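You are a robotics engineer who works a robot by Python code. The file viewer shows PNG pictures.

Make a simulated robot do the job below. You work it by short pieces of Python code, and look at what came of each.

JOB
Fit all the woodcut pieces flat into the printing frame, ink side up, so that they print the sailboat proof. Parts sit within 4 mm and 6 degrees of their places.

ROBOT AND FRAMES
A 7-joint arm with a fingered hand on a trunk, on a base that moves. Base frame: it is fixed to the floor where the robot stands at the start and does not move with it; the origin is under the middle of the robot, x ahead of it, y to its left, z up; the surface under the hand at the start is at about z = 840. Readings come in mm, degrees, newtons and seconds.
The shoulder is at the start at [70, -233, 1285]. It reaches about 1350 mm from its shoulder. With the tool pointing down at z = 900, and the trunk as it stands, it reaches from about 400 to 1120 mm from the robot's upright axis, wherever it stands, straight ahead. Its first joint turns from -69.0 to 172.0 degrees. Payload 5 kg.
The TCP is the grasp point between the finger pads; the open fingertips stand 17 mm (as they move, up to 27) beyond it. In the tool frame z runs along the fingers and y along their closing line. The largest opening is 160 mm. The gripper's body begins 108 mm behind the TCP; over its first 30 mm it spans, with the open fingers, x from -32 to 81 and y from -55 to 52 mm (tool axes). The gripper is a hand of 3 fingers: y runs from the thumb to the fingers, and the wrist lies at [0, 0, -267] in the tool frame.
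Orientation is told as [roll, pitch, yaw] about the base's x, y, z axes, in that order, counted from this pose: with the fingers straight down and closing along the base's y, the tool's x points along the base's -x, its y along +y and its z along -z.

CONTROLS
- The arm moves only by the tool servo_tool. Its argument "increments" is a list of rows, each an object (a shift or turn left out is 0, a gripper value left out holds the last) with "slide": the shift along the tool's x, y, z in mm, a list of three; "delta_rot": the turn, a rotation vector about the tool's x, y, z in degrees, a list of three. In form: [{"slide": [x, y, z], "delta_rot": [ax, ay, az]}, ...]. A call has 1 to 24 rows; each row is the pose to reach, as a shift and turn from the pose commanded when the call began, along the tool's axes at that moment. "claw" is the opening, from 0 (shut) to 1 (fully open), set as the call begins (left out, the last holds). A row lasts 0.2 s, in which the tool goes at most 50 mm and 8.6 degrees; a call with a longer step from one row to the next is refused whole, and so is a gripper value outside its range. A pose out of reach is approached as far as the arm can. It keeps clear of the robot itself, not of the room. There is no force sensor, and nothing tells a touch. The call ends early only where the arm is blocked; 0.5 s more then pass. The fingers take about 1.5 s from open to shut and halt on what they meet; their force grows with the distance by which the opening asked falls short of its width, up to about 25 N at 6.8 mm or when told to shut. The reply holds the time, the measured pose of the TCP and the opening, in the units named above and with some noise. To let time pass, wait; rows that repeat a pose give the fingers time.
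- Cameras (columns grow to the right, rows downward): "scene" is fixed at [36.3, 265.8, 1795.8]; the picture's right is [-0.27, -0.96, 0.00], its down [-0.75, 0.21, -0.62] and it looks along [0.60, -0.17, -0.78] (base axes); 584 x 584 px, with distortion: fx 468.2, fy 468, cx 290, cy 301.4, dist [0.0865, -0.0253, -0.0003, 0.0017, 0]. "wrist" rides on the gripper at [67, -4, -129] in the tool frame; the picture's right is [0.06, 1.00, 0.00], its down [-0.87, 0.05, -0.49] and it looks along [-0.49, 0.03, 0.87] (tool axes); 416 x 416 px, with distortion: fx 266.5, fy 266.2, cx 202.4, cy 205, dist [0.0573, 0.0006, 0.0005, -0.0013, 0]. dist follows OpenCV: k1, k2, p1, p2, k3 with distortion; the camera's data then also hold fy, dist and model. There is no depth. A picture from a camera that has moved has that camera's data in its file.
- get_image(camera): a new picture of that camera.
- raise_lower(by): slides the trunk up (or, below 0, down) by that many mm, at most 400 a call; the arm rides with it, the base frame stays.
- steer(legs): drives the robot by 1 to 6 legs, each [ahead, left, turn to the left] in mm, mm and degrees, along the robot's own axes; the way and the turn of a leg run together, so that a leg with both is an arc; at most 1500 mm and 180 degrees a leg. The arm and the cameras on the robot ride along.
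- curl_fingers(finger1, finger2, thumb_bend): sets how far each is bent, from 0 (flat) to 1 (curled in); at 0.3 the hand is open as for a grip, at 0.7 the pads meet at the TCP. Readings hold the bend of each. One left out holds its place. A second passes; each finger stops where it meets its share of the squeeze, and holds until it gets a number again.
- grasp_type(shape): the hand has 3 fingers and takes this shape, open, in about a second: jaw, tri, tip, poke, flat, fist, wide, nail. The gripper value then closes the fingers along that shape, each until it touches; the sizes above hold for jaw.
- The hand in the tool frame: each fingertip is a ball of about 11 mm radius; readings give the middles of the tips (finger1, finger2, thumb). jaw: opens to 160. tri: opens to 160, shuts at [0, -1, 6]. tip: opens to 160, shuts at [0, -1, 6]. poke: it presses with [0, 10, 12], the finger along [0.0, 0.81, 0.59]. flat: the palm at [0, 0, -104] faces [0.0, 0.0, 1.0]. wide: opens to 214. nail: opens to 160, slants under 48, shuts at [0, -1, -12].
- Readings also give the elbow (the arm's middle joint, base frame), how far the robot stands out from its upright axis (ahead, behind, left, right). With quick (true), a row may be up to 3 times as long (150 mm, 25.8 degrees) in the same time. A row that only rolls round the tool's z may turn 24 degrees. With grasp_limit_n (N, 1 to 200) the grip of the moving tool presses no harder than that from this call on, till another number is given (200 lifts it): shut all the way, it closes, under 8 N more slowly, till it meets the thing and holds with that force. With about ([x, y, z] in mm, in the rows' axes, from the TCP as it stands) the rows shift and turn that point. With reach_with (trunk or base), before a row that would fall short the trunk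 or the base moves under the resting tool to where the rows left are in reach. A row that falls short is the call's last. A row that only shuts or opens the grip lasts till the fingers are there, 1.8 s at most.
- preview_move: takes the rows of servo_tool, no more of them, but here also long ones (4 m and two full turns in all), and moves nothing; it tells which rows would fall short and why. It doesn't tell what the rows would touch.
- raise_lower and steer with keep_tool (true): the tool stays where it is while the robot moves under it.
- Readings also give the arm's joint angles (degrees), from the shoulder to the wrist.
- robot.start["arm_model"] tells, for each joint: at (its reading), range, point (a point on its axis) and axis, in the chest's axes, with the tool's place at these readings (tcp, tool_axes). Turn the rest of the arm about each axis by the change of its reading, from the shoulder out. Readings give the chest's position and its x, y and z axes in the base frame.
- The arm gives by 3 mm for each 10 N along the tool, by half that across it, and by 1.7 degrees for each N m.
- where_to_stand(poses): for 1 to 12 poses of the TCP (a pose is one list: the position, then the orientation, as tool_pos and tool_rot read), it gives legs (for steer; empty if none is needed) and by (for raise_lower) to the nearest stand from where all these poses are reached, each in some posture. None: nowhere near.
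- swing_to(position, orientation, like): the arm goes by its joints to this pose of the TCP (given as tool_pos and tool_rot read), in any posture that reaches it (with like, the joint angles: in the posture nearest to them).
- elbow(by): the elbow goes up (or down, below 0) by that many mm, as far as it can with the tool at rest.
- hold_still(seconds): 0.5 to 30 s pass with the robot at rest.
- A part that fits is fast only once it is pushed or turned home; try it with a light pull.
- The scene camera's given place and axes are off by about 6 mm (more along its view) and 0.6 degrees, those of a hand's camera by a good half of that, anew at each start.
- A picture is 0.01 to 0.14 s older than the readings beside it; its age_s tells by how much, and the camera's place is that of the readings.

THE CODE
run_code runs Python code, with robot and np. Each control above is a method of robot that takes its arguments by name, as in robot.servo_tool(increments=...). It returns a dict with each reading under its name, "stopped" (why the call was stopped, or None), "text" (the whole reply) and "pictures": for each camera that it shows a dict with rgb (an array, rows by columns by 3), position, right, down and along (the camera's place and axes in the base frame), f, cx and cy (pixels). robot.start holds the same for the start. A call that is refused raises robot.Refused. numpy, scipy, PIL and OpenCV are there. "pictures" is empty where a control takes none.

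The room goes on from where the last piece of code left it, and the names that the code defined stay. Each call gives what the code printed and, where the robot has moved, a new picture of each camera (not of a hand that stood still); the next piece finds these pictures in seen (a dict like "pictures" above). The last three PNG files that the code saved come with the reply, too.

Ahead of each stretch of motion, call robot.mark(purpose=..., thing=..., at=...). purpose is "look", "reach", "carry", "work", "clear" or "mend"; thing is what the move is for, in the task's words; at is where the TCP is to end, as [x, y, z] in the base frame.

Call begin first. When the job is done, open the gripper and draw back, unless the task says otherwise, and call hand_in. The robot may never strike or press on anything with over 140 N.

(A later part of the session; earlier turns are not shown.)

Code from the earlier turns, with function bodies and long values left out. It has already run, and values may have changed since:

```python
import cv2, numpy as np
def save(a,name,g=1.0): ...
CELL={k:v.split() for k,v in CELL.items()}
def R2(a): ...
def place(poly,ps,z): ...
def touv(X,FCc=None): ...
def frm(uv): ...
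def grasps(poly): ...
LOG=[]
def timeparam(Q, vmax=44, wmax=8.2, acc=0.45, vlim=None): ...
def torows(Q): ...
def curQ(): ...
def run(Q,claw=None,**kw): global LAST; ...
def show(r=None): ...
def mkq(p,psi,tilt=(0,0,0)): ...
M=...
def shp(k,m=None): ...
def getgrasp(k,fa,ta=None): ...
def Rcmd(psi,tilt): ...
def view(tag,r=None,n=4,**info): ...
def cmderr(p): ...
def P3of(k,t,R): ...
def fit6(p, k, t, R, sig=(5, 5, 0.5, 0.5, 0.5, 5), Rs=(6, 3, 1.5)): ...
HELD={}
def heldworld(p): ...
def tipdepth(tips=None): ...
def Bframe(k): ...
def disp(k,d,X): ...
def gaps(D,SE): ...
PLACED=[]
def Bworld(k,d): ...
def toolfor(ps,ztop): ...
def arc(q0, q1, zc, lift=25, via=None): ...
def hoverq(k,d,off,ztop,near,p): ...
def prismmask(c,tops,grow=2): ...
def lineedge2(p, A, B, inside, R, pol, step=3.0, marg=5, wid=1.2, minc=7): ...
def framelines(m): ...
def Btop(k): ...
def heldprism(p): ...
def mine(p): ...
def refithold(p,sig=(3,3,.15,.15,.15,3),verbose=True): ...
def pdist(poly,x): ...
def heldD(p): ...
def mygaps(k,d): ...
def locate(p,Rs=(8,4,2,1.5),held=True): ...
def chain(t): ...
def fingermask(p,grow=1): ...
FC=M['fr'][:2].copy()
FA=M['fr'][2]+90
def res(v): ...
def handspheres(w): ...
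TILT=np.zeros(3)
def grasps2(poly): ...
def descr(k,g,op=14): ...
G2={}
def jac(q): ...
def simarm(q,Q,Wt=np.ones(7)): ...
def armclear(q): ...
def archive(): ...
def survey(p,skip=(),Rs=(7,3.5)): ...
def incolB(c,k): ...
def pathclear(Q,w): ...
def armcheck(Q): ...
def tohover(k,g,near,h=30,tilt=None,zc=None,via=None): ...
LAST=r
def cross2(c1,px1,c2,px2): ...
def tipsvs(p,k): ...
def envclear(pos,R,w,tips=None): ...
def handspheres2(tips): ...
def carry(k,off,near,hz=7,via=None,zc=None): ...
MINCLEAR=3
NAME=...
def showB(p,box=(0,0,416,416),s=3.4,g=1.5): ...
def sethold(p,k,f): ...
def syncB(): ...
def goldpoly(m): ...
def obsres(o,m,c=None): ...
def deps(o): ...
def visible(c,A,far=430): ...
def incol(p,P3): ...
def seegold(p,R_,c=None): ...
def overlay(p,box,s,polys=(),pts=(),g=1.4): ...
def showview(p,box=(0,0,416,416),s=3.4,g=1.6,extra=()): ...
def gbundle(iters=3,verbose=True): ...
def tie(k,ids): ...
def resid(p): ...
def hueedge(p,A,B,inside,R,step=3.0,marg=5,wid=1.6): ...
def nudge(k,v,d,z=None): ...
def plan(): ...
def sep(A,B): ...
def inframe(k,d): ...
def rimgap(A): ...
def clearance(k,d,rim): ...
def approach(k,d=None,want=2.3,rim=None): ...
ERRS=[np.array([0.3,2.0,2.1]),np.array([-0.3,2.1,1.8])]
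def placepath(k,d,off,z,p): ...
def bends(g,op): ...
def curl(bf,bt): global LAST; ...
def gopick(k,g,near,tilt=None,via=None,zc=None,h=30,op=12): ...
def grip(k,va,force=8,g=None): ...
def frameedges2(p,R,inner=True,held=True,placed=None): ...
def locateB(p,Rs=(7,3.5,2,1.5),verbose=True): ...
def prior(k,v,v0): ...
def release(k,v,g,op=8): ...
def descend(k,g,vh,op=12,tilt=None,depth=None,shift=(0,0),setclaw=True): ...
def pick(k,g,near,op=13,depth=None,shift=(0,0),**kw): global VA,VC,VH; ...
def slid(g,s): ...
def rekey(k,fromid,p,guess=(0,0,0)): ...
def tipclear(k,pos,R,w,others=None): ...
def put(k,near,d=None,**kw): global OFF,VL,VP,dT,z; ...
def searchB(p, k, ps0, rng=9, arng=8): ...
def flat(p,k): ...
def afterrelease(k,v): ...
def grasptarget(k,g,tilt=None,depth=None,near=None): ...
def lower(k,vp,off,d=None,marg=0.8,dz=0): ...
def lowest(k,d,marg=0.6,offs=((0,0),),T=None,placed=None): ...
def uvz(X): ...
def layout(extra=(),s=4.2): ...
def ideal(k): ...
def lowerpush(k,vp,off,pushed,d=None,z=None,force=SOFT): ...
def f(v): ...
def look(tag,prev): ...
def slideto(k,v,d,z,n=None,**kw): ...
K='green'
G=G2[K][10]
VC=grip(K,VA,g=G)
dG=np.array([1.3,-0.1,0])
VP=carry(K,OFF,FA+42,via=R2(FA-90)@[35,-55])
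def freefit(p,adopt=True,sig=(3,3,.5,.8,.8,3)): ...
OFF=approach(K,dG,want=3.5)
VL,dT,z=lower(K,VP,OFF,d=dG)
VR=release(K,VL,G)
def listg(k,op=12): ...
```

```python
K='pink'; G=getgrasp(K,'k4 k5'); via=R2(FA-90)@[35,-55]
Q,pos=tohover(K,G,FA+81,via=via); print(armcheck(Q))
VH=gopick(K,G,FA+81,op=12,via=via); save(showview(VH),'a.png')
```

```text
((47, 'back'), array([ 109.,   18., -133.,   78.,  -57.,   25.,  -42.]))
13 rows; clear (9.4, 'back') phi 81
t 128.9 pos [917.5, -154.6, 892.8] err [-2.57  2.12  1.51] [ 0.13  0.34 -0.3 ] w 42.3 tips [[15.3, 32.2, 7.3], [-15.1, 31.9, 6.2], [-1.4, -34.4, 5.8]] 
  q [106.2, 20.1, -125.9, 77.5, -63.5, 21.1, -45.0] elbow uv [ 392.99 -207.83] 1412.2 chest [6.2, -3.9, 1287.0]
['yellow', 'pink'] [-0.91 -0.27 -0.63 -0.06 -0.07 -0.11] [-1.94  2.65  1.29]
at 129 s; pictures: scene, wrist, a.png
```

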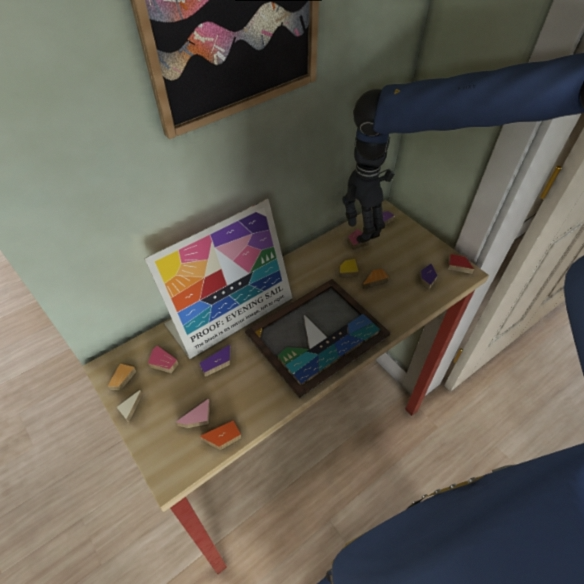

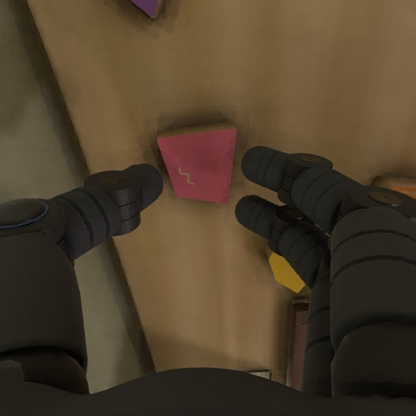

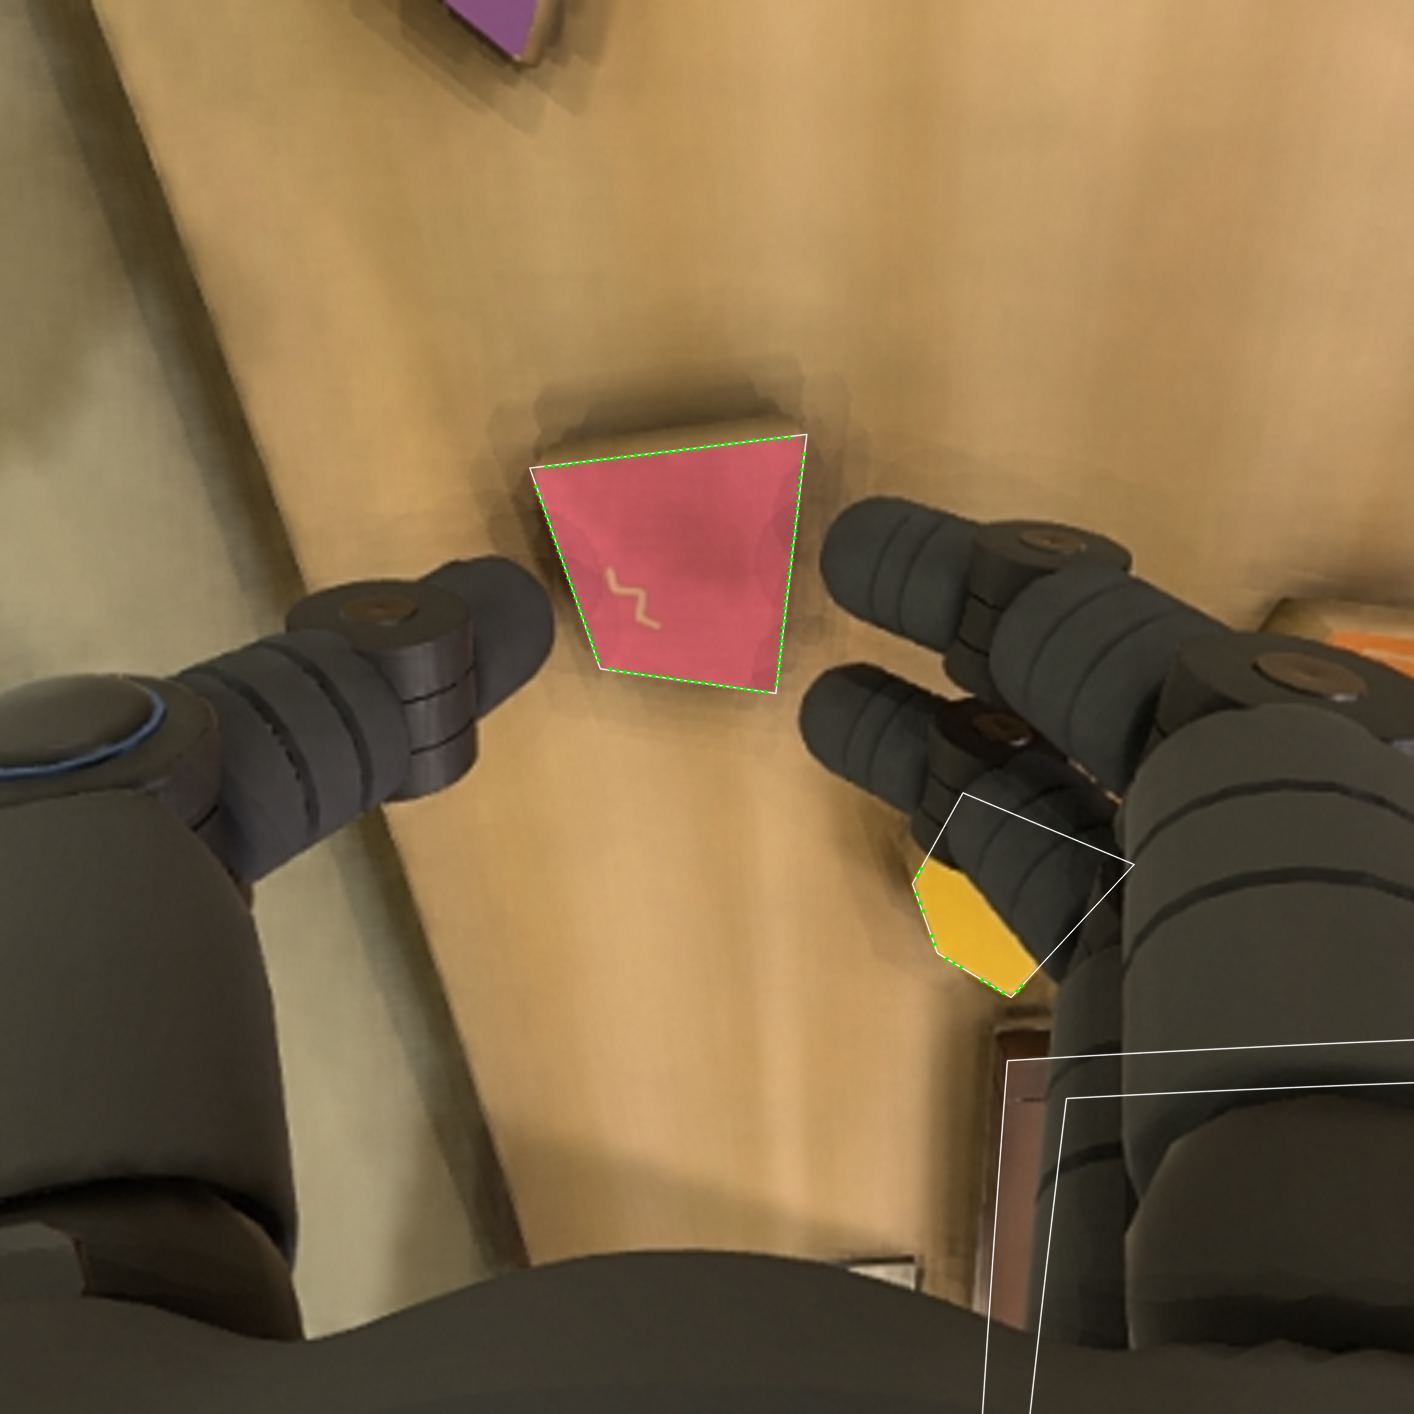

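```python
VA,dep,cl=descend(K,G,VH,op=11,depth=0.8)
assert dep.min()>-0.8 and dep.max()<4 and cl.min()>0.5
VC=grip(K,VA,force=5,g=G); save(showview(VC,extra=[P3of(K,*heldworld(VC))]),'a.png')
```

```text
clear (7.0, 'back') (28.2, 'yellow')
t 130.2 w 56.3 jaw err [ 0.94 -0.28 -0.6 ] depth [ 0.75  0.76 -0.36] side gaps [5.44 5.89 5.33] cmd err [-0.74  1.47  1.9 ]
w 42.0 piece moved [ 0.31  0.31 -0.24 -0.45  0.1   0.16] cnt [18 26 13 44] res 0.13 tips in piece [[-7.2, -32.7, -0.9], [-30.0, -14.7, -0.7], [23.7, 25.3, 0.5]] []
at 131 s; pictures: scene, wrist, a.png
```

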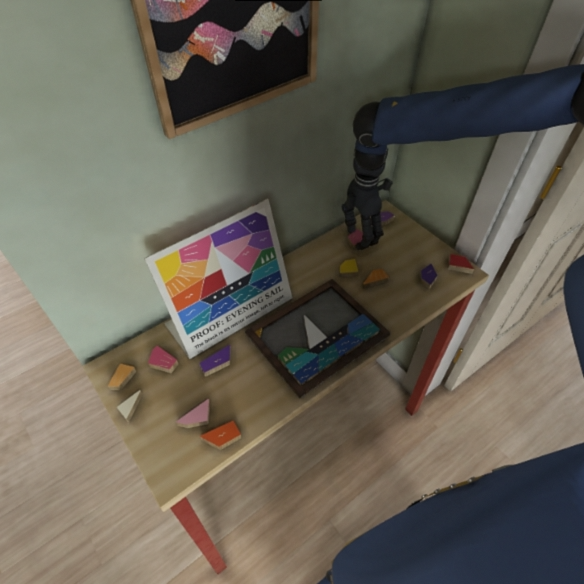

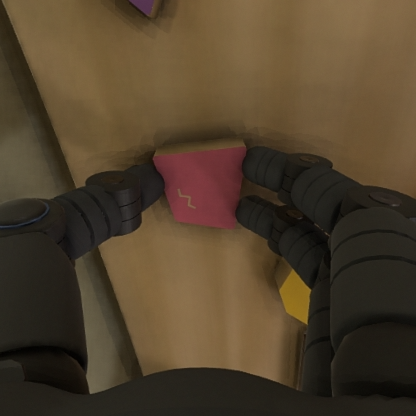

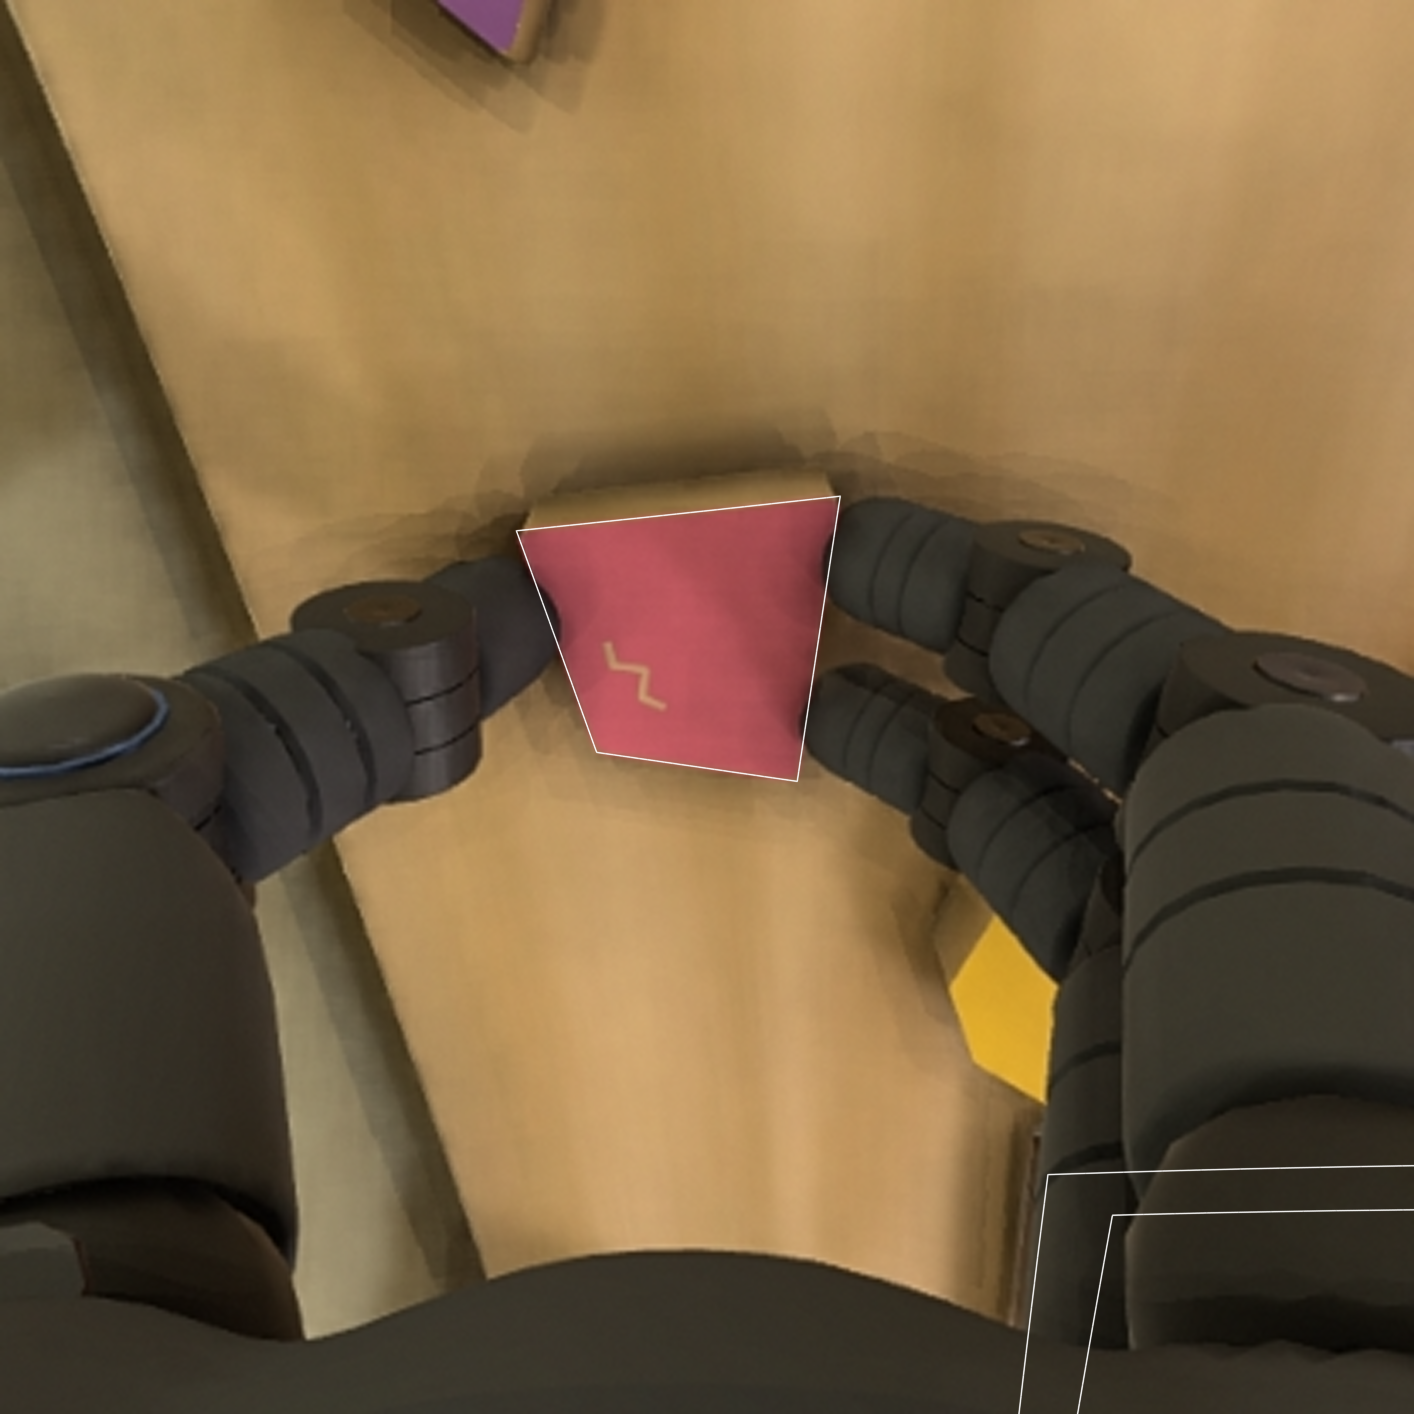

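```python
dG=ideal(K); print(dG,mygaps(K,dG)); OFF=approach(K,dG,want=3.5)
VP=carry(K,OFF,FA+49,via=R2(FA-90)@[25,-45]); freefit(VP); print(heldD(VP)); save(showB(VP),'b.png'); print({k:Bframe(k).round(1).tolist() for k in PLACED}); print(mygaps(K,dG))
```

```text
[-0.4  -0.74  0.  ] [('white', [0.8, 0.1]), ('green', [0.7, -0.3])]
approach offset [-1.04  5.91] clearance 3.6 over rim
12 rows; clear (28.5, 'back') phi 49.543160439879614
t 134.1 pos [625.6, 98.3, 893.4] err [-2.93 -1.67  0.58] [ 0.18 -0.07  0.06] w 41.8 tips [[14.7, 31.4, 5.9], [-14.7, 30.2, 5.5], [0.4, -32.8, 4.4]] 
  q [104.2, 10.4, -110.6, 110.9, -68.2, 5.9, 27.6] elbow uv [ 312.96 -152.14] 1409.3 chest [6.7, -2.6, 1283.4]
in hand: change [ 0.14  0.09 -0.1  -0.1   0.05 -0.15] cnt [18 25 11 44] res 0.09
view corr [ 0.38 -0.47 -0.08 -0.03 -0.12 -0.06] sd [0.12 0.1  0.08] seen 5 moved {'hull': [-0.4, 0.1, -0.1]} res 0.12
held (array([-0.71,  2.52, -0.17]), np.float64(24.62872734982284), np.float64(0.11596022320511024)) cmd err [-2.33  0.2   1.28]
free fit [ 0.06 -0.06  0.13 -0.18  0.79  0.12] +- [0.08 0.15 0.31 0.31 0.71 0.21] res 0.08 [18 25 11 44]
tips in piece [[-7.2, -32.9, -1.1], [-30.0, -15.0, -0.6], [23.7, 25.2, 0.8]]
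(array([-0.68,  2.54, -0.12]), np.float64(24.664292322043934), np.float64(0.546800998073256))
{'navy': [-1.0, -0.9, -0.1], 'teal3': [-0.4, -1.1, -1.0], 'teal2': [-0.5, -0.1, 0.8], 'blue': [-0.7, 0.7, -0.2], 'teal1': [-0.3, -0.8, 0.1], 'hull': [-1.9, -0.3, 0.7], 'lblue': [-0.4, -0.3, 0.7], 'white': [-1.5, -1.3, 0.8], 'green': [0.5, -0.4, -1.0]}
[('white', [0.7, -0.0]), ('green', [0.7, -0.3])]
at 134 s; pictures: scene, wrist, b.png
```

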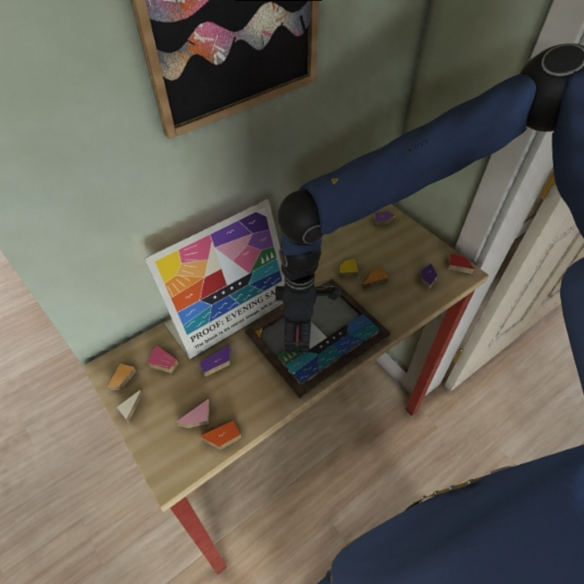

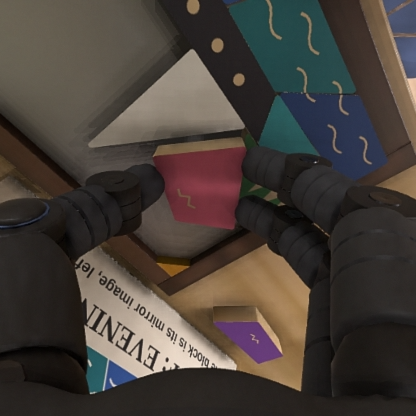

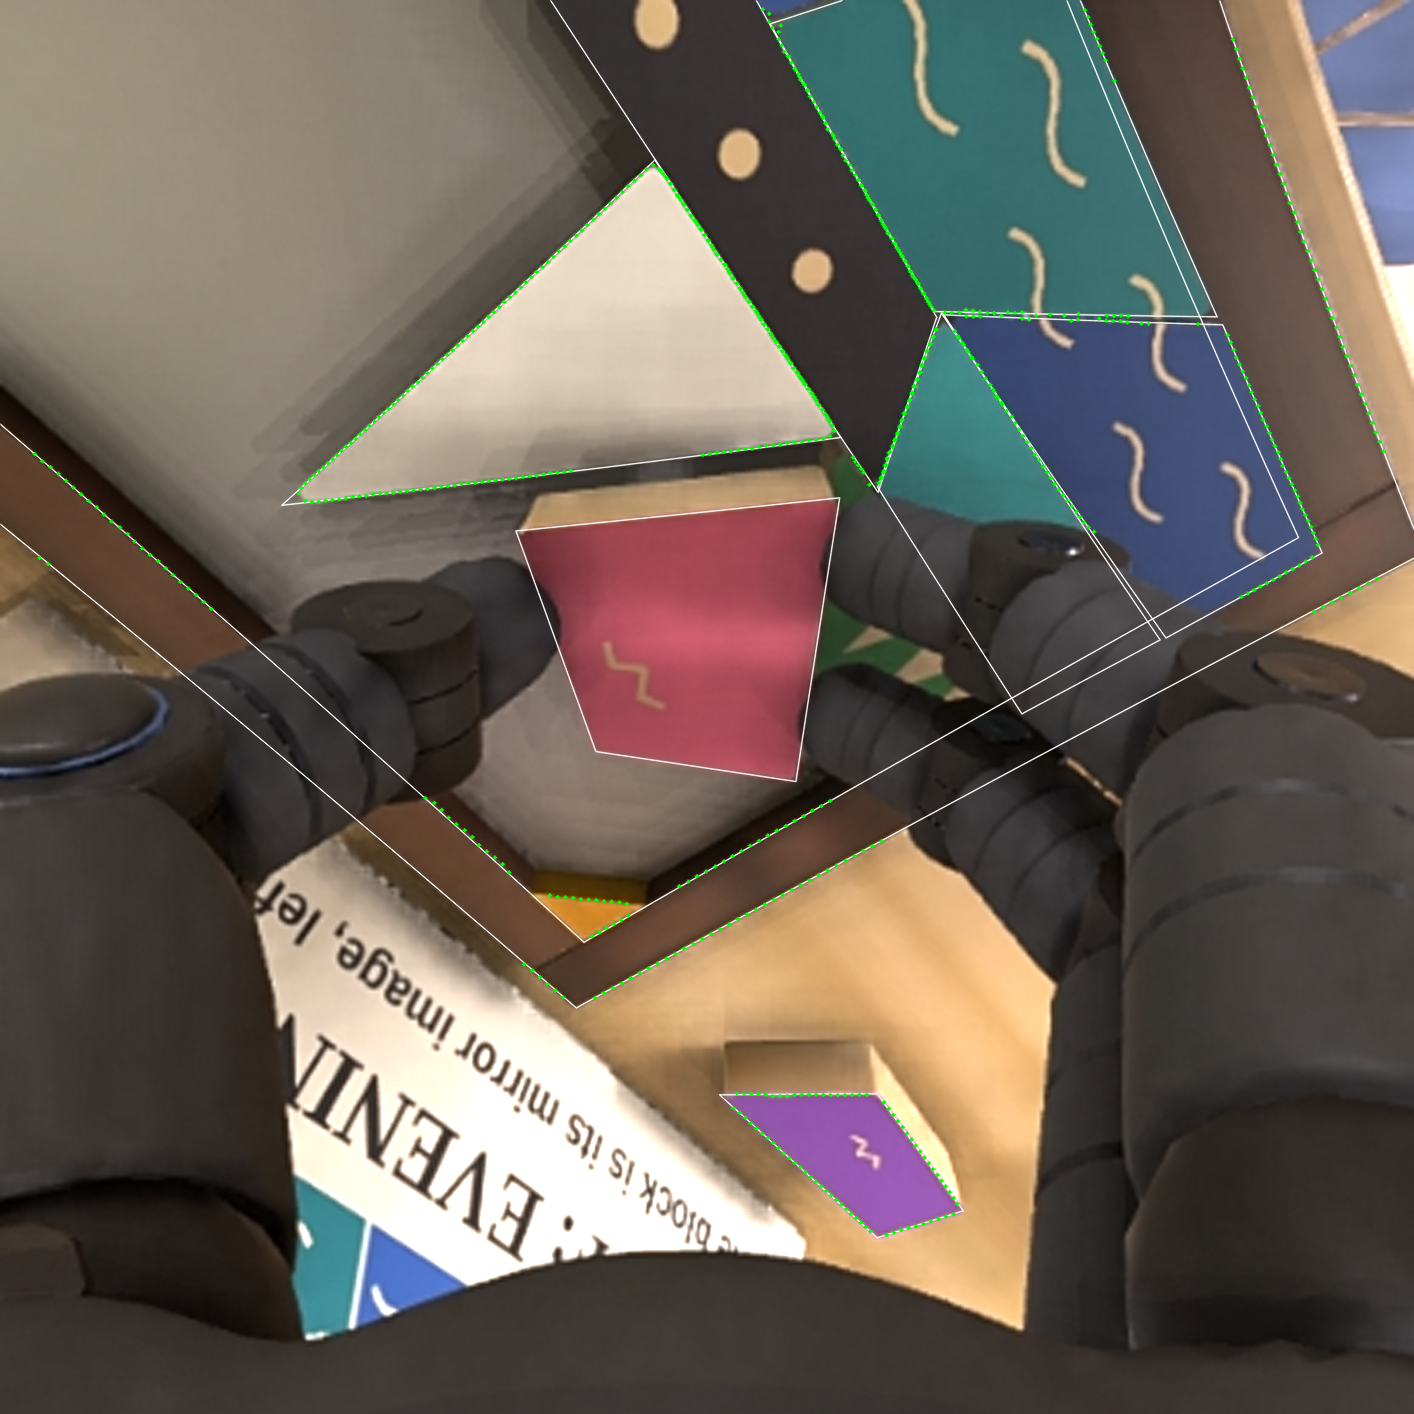

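```python
OFF=approach(K,dG,want=3.5); VL,dT,z=lower(K,VP,OFF,d=dG); ERRS.append(cmderr(VL)[0]); save(showB(VL),'b.png'); print({k:Bframe(k).round(1).tolist() for k in PLACED})
```

```text
approach offset [-1.04  5.91] clearance 3.6 over rim
target [-0.4  -0.74  0.  ] [('white', [0.7, -0.0]), ('green', [0.7, -0.3])] release height 14.1 (green)
in hand: change [-0.03 -0.06  0.1   0.13 -0.04  0.09] cnt [18 25 12 43] res 0.10
view corr [-0.22  0.1   0.55 -0.02 -0.08 -0.14] sd [0.1  0.1  0.07] seen 5 moved {} res 0.10
t 135.8 w 42.7 held (array([-0.13, -0.21,  0.05]), np.float64(14.618980569595806), np.float64(0.03454978192074156)) [('white', [0.6, 0.0]), ('green', [1.3, 0.3])] cmd err [0.08 1.99 2.05]
free fit [-0.01  0.04 -0.11  0.3  -0.25  0.  ] +- [0.08 0.14 0.3  0.33 0.76 0.23] res 0.08 [18 25 12 43]
{'navy': [-0.9, -0.9, -0.1], 'teal3': [-0.4, -1.1, -1.1], 'teal2': [-0.6, -0.1, 0.7], 'blue': [-0.7, 0.7, -0.2], 'teal1': [-0.3, -0.8, 0.1], 'hull': [-2.0, -0.4, 0.7], 'lblue': [-0.4, -0.3, 0.7], 'white': [-1.5, -1.3, 0.7], 'green': [0.5, -0.4, -1.0]}
at 136 s; pictures: scene, wrist, b.png
```

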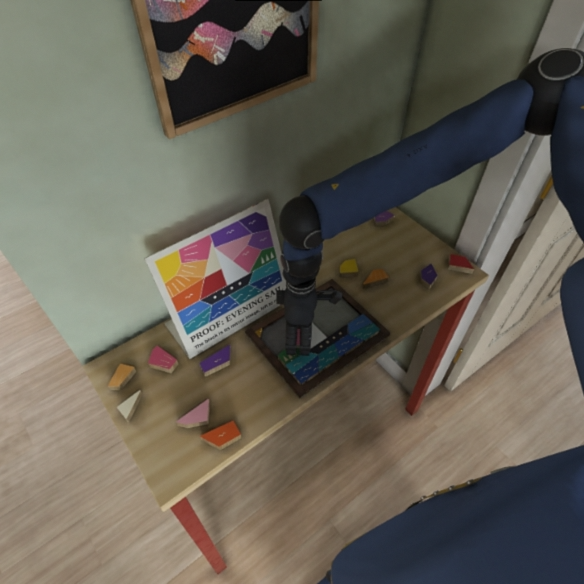

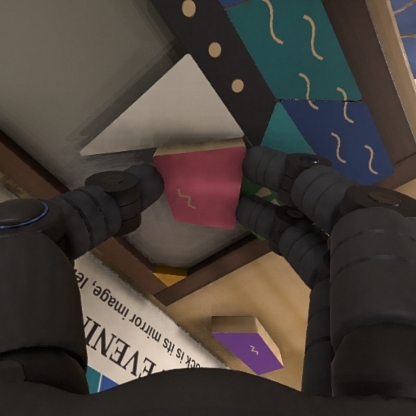

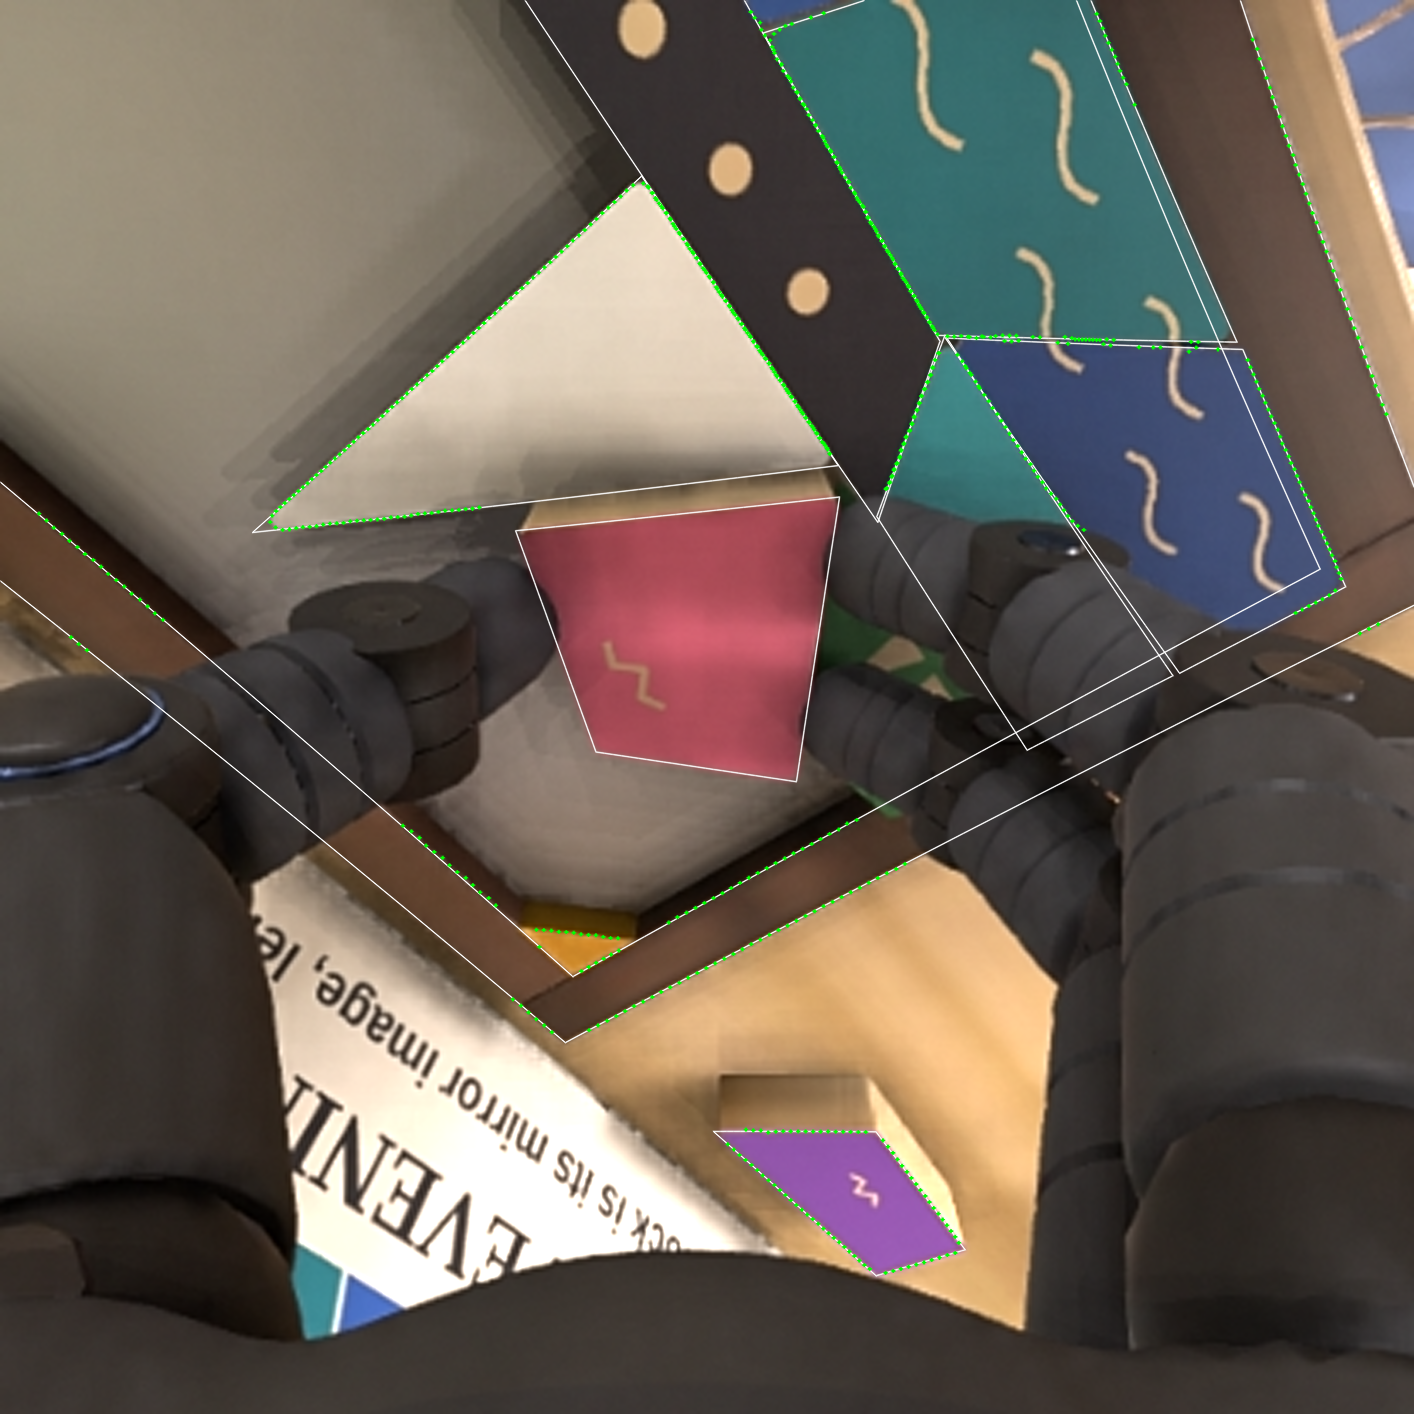

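```python
VR=release(K,VL,G); save(showB(VR),'b.png')
```

```text
view corr [-0.18 -0.02  0.6  -0.05 -0.07 -0.17] sd [0.1  0.1  0.07] seen 7 moved {'green': [0.3, -0.4, 0.1]} res 0.13
pink flatness: dz 1.2+-0.3 tilt [0.4  1.47] +- [0.37 0.9 ] [29 23 37 41] res 0.14
pink lies at [-0.36 -0.13 -0.81] shift on release [-0.23  0.07 -0.86] [('white', [1.5, 0.1]), ('green', [0.3, 0.2])]
at 137 s; pictures: scene, wrist, b.png
```

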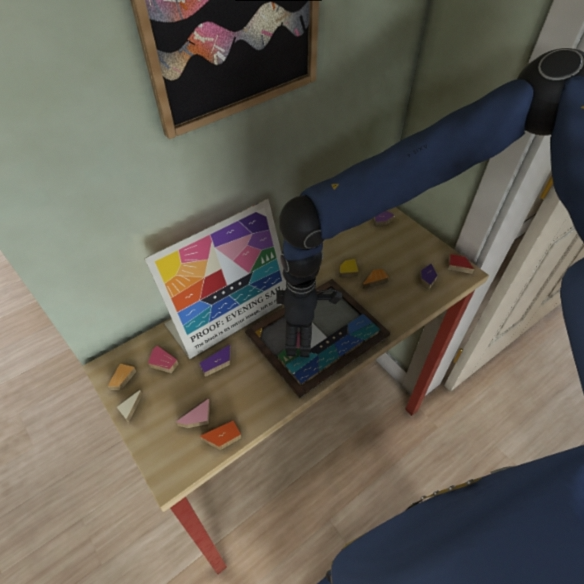

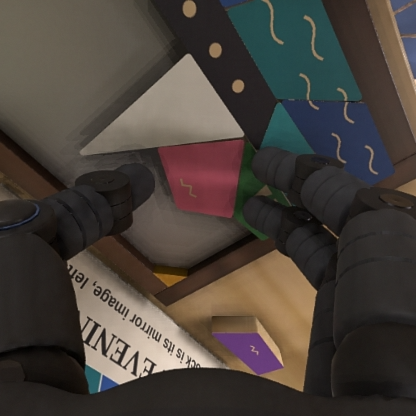

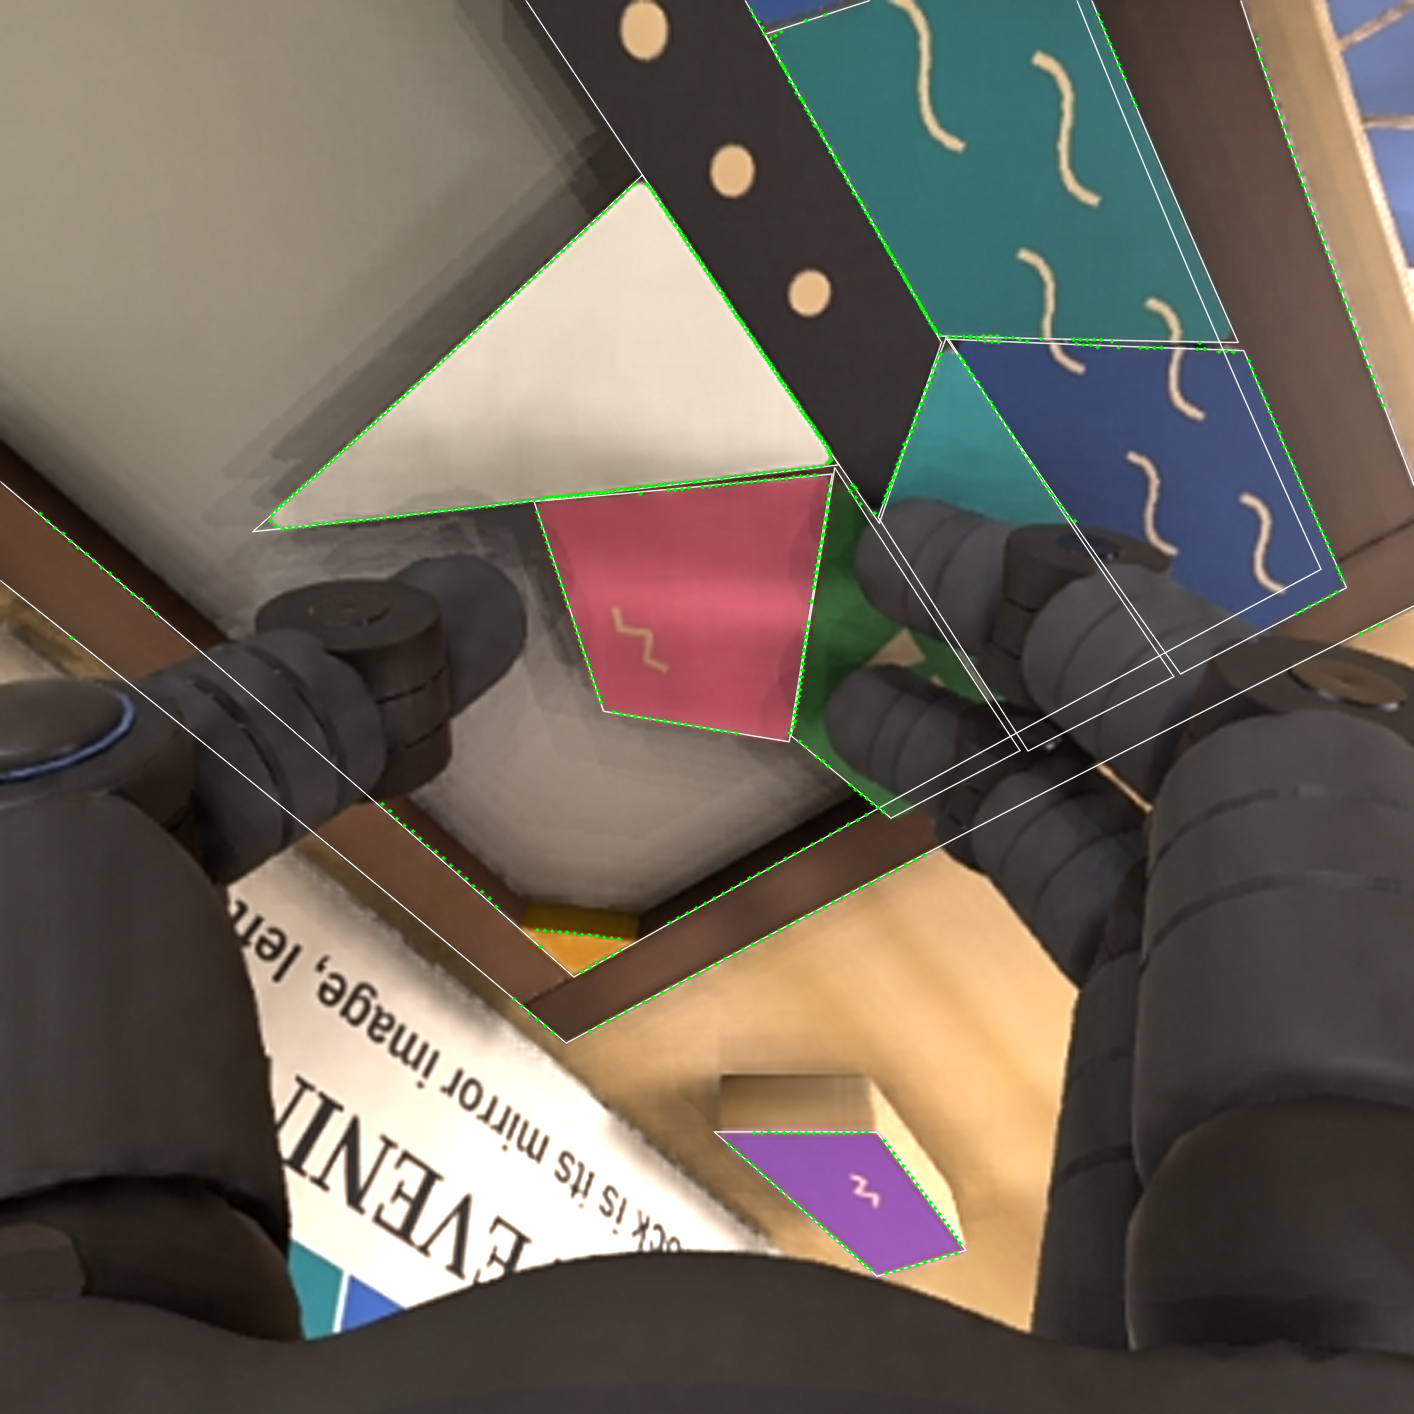

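```python
def partclear(pos,R,tips):
    S=handspheres2(tips); X=pos+S[:,:3]@R.T; uv=touv(X); u,v,z=uv[:,0],uv[:,1],X[:,2]; r=S[:,3]
    tri_=np.array([[127,839],[262,839],[216,1111.]])
    dt=np.array([pdist(tri_,np.array([a,b])) for a,b in zip(v,z)]); du=np.maximum(0,np.maximum(-284-u,u-21))
    d=np.min([np.hypot(dt,du)-r,273-v-r,np.hypot(np.maximum(0,511-u),np.maximum(0,-85-v))-r,np.hypot(np.maximum(0,500-u),np.maximum(0,np.maximum(v-8,-80-v)))-r],0)
    return {n:round(float(d[a:b].min()),1) for n,a,b in(('f1',0,15),('f2',15,30),('th',30,45),('palm',45,51),('cam',51,55),('wrist',55,59))}
print(touv(place(shp('red'),M['T_red'],0)).round(0),CELL['red'])
def tryg(k,g,near,sh=0,tilt=(0,0,0),op=10):
    gg=dict(g,sh=sh); pos,R,psi=grasptarget(k,gg,tilt=tilt,near=FA+near); bf,bt,tp=bends(gg,op)
    tc=bends(gg,0)[2]; dep=M['zt'][0]-(pos+tc@R.T)[:,2]
    print(k,'phi %.0f sh'%(psi-FA),sh,'tilt',tilt,partclear(pos,R,tp),'depth',dep.round(1),'bend',np.round(bends(gg,0)[:2],3))
g=getgrasp('red','m3 m4')
for sh in(0,-8,8): tryg('red',g,-52,sh)
g=getgrasp('red','m4 h1')
for sh in(0,-15):
    for tl in((0,0,0),(0,8,0),(0,-8,0),(4,8,0),(-4,8,0)): tryg('red',g,38,sh,tl)
for i in(0,6):
    for sh in(0,15,-15): tryg('red',G2['red'][i],188 if i==0 else -13,sh)
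```

```text
[[470. -48.]
 [446. -18.]
 [414. -43.]
 [453. -93.]] ['j2', 'm3', 'm4', 'h1']
red phi -52 sh 0 tilt (0, 0, 0) {'f1': 79.7, 'f2': 56.1, 'th': 4.9, 'palm': 3.2, 'cam': 88.4, 'wrist': 1.6} depth [ 0.7  0.7 -0.3] bend [0.58 0.57]
red phi -52 sh -8 tilt (0, 0, 0) {'f1': 80.5, 'f2': 56.9, 'th': 5.4, 'palm': 8.9, 'cam': 92.4, 'wrist': 7.3} depth [ 0.7  0.7 -0.3] bend [0.61 0.53]
red phi -52 sh 8 tilt (0, 0, 0) {'f1': 78.0, 'f2': 54.4, 'th': 4.5, 'palm': -1.0, 'cam': 85.8, 'wrist': -2.6} depth [ 0.7  0.7 -0.3] bend [0.54 0.61]
red phi 38 sh 0 tilt (0, 0, 0) {'f1': 61.6, 'f2': 79.9, 'th': -15.3, 'palm': -0.8, 'cam': 2.3, 'wrist': 1.9} depth [ 0.7  0.7 -0.3] bend [0.6 0.6]
red phi 38 sh 0 tilt (0, 8, 0) {'f1': 61.6, 'f2': 79.7, 'th': -10.0, 'palm': 9.9, 'cam': -2.3, 'wrist': 24.6} depth [-1.4  2.8 -0.3] bend [0.6 0.6]
red phi 38 sh 0 tilt (0, -8, 0) {'f1': 61.7, 'f2': 79.8, 'th': -19.0, 'palm': -13.3, 'cam': 10.5, 'wrist': -23.9} depth [ 2.8 -1.4 -0.3] bend [0.6 0.6]
red phi 38 sh 0 tilt (4, 8, 0) {'f1': 61.5, 'f2': 79.5, 'th': -6.2, 'palm': 16.9, 'cam': 6.2, 'wrist': 38.5} depth [ 0.7  4.8 -2.6] bend [0.6 0.6]
red phi 38 sh 0 tilt (-4, 8, 0) {'f1': 61.6, 'f2': 79.9, 'th': -13.5, 'palm': 2.9, 'cam': -9.6, 'wrist': 10.0} depth [-3.5  0.7  2. ] bend [0.6 0.6]
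red phi 38 sh -15 tilt (0, 0, 0) {'f1': 62.6, 'f2': 80.8, 'th': -5.3, 'palm': 12.0, 'cam': 15.6, 'wrist': 14.7} depth [ 0.7  0.7 -0.3] bend [0.68 0.52]
red phi 38 sh -15 tilt (0, 8, 0) {'f1': 62.6, 'f2': 80.7, 'th': 0.1, 'palm': 22.7, 'cam': 13.2, 'wrist': 37.4} depth [-1.4  2.8 -0.3] bend [0.68 0.52]
red phi 38 sh -15 tilt (0, -8, 0) {'f1': 62.7, 'f2': 80.8, 'th': -10.8, 'palm': -0.5, 'cam': 23.3, 'wrist': -9.0} depth [ 2.8 -1.4 -0.3] bend [0.68 0.52]
red phi 38 sh -15 tilt (4, 8, 0) {'f1': 62.5, 'f2': 80.4, 'th': 3.9, 'palm': 29.6, 'cam': 22.0, 'wrist': 51.2} depth [ 0.8  4.9 -2.5] bend [0.68 0.52]
red phi 38 sh -15 tilt (-4, 8, 0) {'f1': 62.6, 'f2': 80.8, 'th': -3.5, 'palm': 15.8, 'cam': 4.2, 'wrist': 22.8} depth [-3.5  0.6  2. ] bend [0.68 0.52]
red phi 188 sh 0 tilt (0, 0, 0) {'f1': -15.8, 'f2': -16.0, 'th': 84.6, 'palm': -1.4, 'cam': 48.5, 'wrist': 6.4} depth [ 0.7  0.7 -0.3] bend [0.6  0.59]
red phi 188 sh 15 tilt (0, 0, 0) {'f1': -8.2, 'f2': -12.3, 'th': 83.4, 'palm': 12.3, 'cam': 61.9, 'wrist': 20.0} depth [ 0.7  0.7 -0.3] bend [0.53 0.67]
red phi 188 sh -15 tilt (0, 0, 0) {'f1': -16.5, 'f2': -16.5, 'th': 70.8, 'palm': -17.5, 'cam': 33.2, 'wrist': -9.7} depth [ 0.7  0.7 -0.3] bend [0.68 0.52]
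red phi -13 sh 0 tilt (0, 0, 0) {'f1': 82.2, 'f2': 75.4, 'th': -19.5, 'palm': -5.3, 'cam': 54.3, 'wrist': 2.0} depth [ 0.7  0.7 -0.3] bend [0.6  0.59]
red phi -13 sh 15 tilt (0, 0, 0) {'f1': 80.1, 'f2': 73.3, 'th': -20.0, 'palm': -18.8, 'cam': 45.9, 'wrist': -11.4} depth [ 0.7  0.7 -0.3] bend [0.52 0.66]
red phi -13 sh -15 tilt (0, 0, 0) {'f1': 83.4, 'f2': 76.6, 'th': -15.0, 'palm': 10.5, 'cam': 66.0, 'wrist': 17.8} depth [ 0.7  0.7 -0.3] bend [0.67 0.51]
at 137 s; pictures: none, as the robot has not moved
```

```python
for l in LOG:
    r=l['r']
    if r.get('shape')=='fingers': print(r['t'],r['bend'],r['fingertips'])
g0=getgrasp('red','m4 h1')
for s in(-5,-7):
  for sh in(-15,-18):
    for tl in((0,4,0),(1,6,0),(2,6,0),(2,4,0)): tryg('red',slid(g0,s),38,sh,tl,op=9)
K='red'; G=dict(slid(g0,-6.5),sh=-17); TL=(1.5,6,0)
Q,pos=tohover(K,G,FA+38,tilt=TL); print(armcheck(Q),len(Q),[envclear(q[:3],Rcmd(q[3],q[4:]),0,np.array(LAST['fingertips'])) for q in Q[-4:]])
q=Q[-1].copy(); q[2]-=30; print(armcheck(np.r_[Q,q[None]]))
```

```text
50.1 [0.66, 0.66, 0.51] [[15.2, 18.2, 6.8], [-14.9, 18.8, 6.6], [0.6, -49.7, 6.1]]
51.5 [0.66, 0.66, 0.51] [[15.2, 18.2, 6.8], [-14.9, 18.8, 6.6], [0.6, -49.7, 6.1]]
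52.6 [0.71, 0.71, 0.55] [[15.6, 10.7, 2.2], [-15.2, 9.7, 3.4], [0.3, -43.1, 6.4]]
55.0 [0.71, 0.71, 0.55] [[15.6, 10.7, 2.2], [-15.2, 9.7, 3.4], [0.3, -43.1, 6.4]]
56.8 [0.71, 0.71, 0.55] [[15.6, 10.7, 2.2], [-15.2, 9.7, 3.4], [0.3, -43.1, 6.4]]
57.9 [0.69, 0.69, 0.52] [[14.7, 14.3, 3.2], [-15.2, 14.6, 2.9], [-0.5, -49.5, 5.9]]
62.8 [0.68, 0.68, 0.52] [[15.2, 14.8, 6.3], [-15.0, 15.1, 5.9], [0.1, -48.7, 5.1]]
red phi 38 sh -15 tilt (0, 4, 0) {'f1': 65.1, 'f2': 83.4, 'th': 0.5, 'palm': 20.4, 'cam': 12.7, 'wrist': 29.1} depth [-0.3  1.7 -0.3] bend [0.68 0.52]
red phi 38 sh -15 tilt (1, 6, 0) {'f1': 65.1, 'f2': 83.3, 'th': 2.8, 'palm': 24.8, 'cam': 15.5, 'wrist': 38.4} depth [-0.3  2.8 -0.9] bend [0.68 0.52]
red phi 38 sh -15 tilt (2, 6, 0) {'f1': 65.1, 'f2': 83.3, 'th': 3.7, 'palm': 26.5, 'cam': 17.7, 'wrist': 42.1} depth [ 0.2  3.3 -1.4] bend [0.68 0.52]
red phi 38 sh -15 tilt (2, 4, 0) {'f1': 65.0, 'f2': 83.4, 'th': 2.4, 'palm': 23.9, 'cam': 17.1, 'wrist': 36.4} depth [ 0.7  2.8 -1.4] bend [0.68 0.52]
red phi 38 sh -18 tilt (0, 4, 0) {'f1': 65.1, 'f2': 83.4, 'th': 2.4, 'palm': 22.8, 'cam': 15.7, 'wrist': 31.5} depth [-0.3  1.7 -0.3] bend [0.69 0.51]
red phi 38 sh -18 tilt (1, 6, 0) {'f1': 65.1, 'f2': 83.3, 'th': 4.6, 'palm': 27.2, 'cam': 18.4, 'wrist': 40.8} depth [-0.3  2.8 -0.9] bend [0.69 0.51]
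red phi 38 sh -18 tilt (2, 6, 0) {'f1': 65.1, 'f2': 83.3, 'th': 5.6, 'palm': 28.9, 'cam': 20.6, 'wrist': 44.4} depth [ 0.2  3.3 -1.4] bend [0.69 0.51]
red phi 38 sh -18 tilt (2, 4, 0) {'f1': 65.0, 'f2': 83.4, 'th': 4.2, 'palm': 26.2, 'cam': 20.1, 'wrist': 38.8} depth [ 0.7  2.8 -1.4] bend [0.69 0.51]
red phi 38 sh -15 tilt (0, 4, 0) {'f1': 66.3, 'f2': 84.7, 'th': 1.8, 'palm': 21.6, 'cam': 12.9, 'wrist': 30.4} depth [-0.3  1.7 -0.3] bend [0.68 0.52]
red phi 38 sh -15 tilt (1, 6, 0) {'f1': 66.3, 'f2': 84.6, 'th': 4.0, 'palm': 26.0, 'cam': 15.9, 'wrist': 39.7} depth [-0.3  2.8 -0.9] bend [0.68 0.52]
red phi 38 sh -15 tilt (2, 6, 0) {'f1': 66.3, 'f2': 84.5, 'th': 5.0, 'palm': 27.8, 'cam': 18.1, 'wrist': 43.3} depth [ 0.2  3.3 -1.4] bend [0.68 0.52]
red phi 38 sh -15 tilt (2, 4, 0) {'f1': 66.3, 'f2': 84.6, 'th': 3.6, 'palm': 25.1, 'cam': 17.3, 'wrist': 37.7} depth [ 0.7  2.8 -1.4] bend [0.68 0.52]
red phi 38 sh -18 tilt (0, 4, 0) {'f1': 66.3, 'f2': 84.7, 'th': 3.6, 'palm': 24.0, 'cam': 15.9, 'wrist': 32.7} depth [-0.3  1.7 -0.3] bend [0.69 0.51]
red phi 38 sh -18 tilt (1, 6, 0) {'f1': 66.3, 'f2': 84.6, 'th': 5.9, 'palm': 28.4, 'cam': 18.8, 'wrist': 42.0} depth [-0.3  2.8 -0.9] bend [0.69 0.51]
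red phi 38 sh -18 tilt (2, 6, 0) {'f1': 66.3, 'f2': 84.5, 'th': 6.8, 'palm': 30.1, 'cam': 21.0, 'wrist': 45.7} depth [ 0.2  3.3 -1.4] bend [0.69 0.51]
red phi 38 sh -18 tilt (2, 4, 0) {'f1': 66.3, 'f2': 84.6, 'th': 5.4, 'palm': 27.5, 'cam': 20.2, 'wrist': 40.0} depth [ 0.7  2.8 -1.4] bend [0.69 0.51]
((39, 'casing'), array([ 111.,   45., -125.,  103.,  -73.,    8.,   -5.])) 14 [(85.7, 'casing'), (44.1, 'casing'), (8.7, 'casing'), (5.9, 'casing')]
((36, 'casing'), array([ 108.,   45., -126.,  102.,  -71.,    6.,   -5.]))
at 137 s; pictures: none, as the robot has not moved
```

```python
def gopick(k,g,near,tilt=None,via=None,zc=None,h=30,op=12,back=(0,0),force=None,claw=None):
    pos,R,psi=grasptarget(k,g,tilt=tilt,near=near); q1=mkq(pos+[0,0,h-2],psi,TILT if tilt is None else tilt); q1[:2]+=frm(back)-FC-[0,2]
    q0=curQ(); zc=max(q0[2]+42,q1[2]+25) if zc is None else zc
    Q=timeparam(arc(q0,q1,zc,via=via)); tp=np.array(LAST['fingertips'])
    pc=min(envclear(q[:3],Rcmd(q[3],q[4:]),0,tp) for q in Q); print(len(Q),'rows; clear',pc,'phi %.0f'%(Q[-1,3]-FA),armcheck(Q)[0]); assert pc[0]>MINCLEAR
    if len(Q)<=24:
        tx=robot.preview_move(increments=torows(Q))['text']; assert tx.startswith('every row'),tx
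    robot.mark(purpose='reach',thing=NAME[k],at=pos.tolist())
    r=run(Q,claw=claw,**({'grasp_limit_n':force} if force else {})); show()
    if g.get('sh'):
        bf,bt,tips=bends(g,op); print('want tips',tips[[0,2],1]); curl(bf,bt)
    V=view('hover pick '+k); ks=survey(V); print(ks,M['V_%d'%V['id']],cmderr(V)[0]); assert k in ks
    return V
G=dict(slid(g0,-6.5),sh=-18); TL=(1.5,6,0)
VH=gopick(K,G,FA+38,tilt=TL,op=10,back=(-6,0),force=5); save(showview(VH),'a.png')
```

```text
14 rows; clear (12.7, 'casing') phi 38 (43, 'casing')
t 140.4 pos [743.4, -365.9, 893.2] err [-1.9  -0.05  2.44] [-0.03  0.14 -0.03] w 52.5 tips [[14.5, 38.0, 7.0], [-14.9, 36.7, 6.0], [0.9, -39.0, 5.4]] 
  q [110.6, 44.7, -125.0, 103.8, -73.2, 7.2, -4.1] elbow uv [ 543.15 -401.01] 1414.9 chest [5.8, -5.6, 1285.5]
want tips [ 16.88 -56.28]
bend [0.61, 0.61, 0.48] tips [[15.1, 28.1, 8.4], [-15.0, 27.4, 7.4], [0.0, -56.3, 5.1]] None
['orange', 'red', 'dpurple'] [ 0.48 -0.39  0.32 -0.08  0.02 -0.07] [ 0.12 -0.02  2.87]
at 142 s; pictures: scene, wrist, a.png
```

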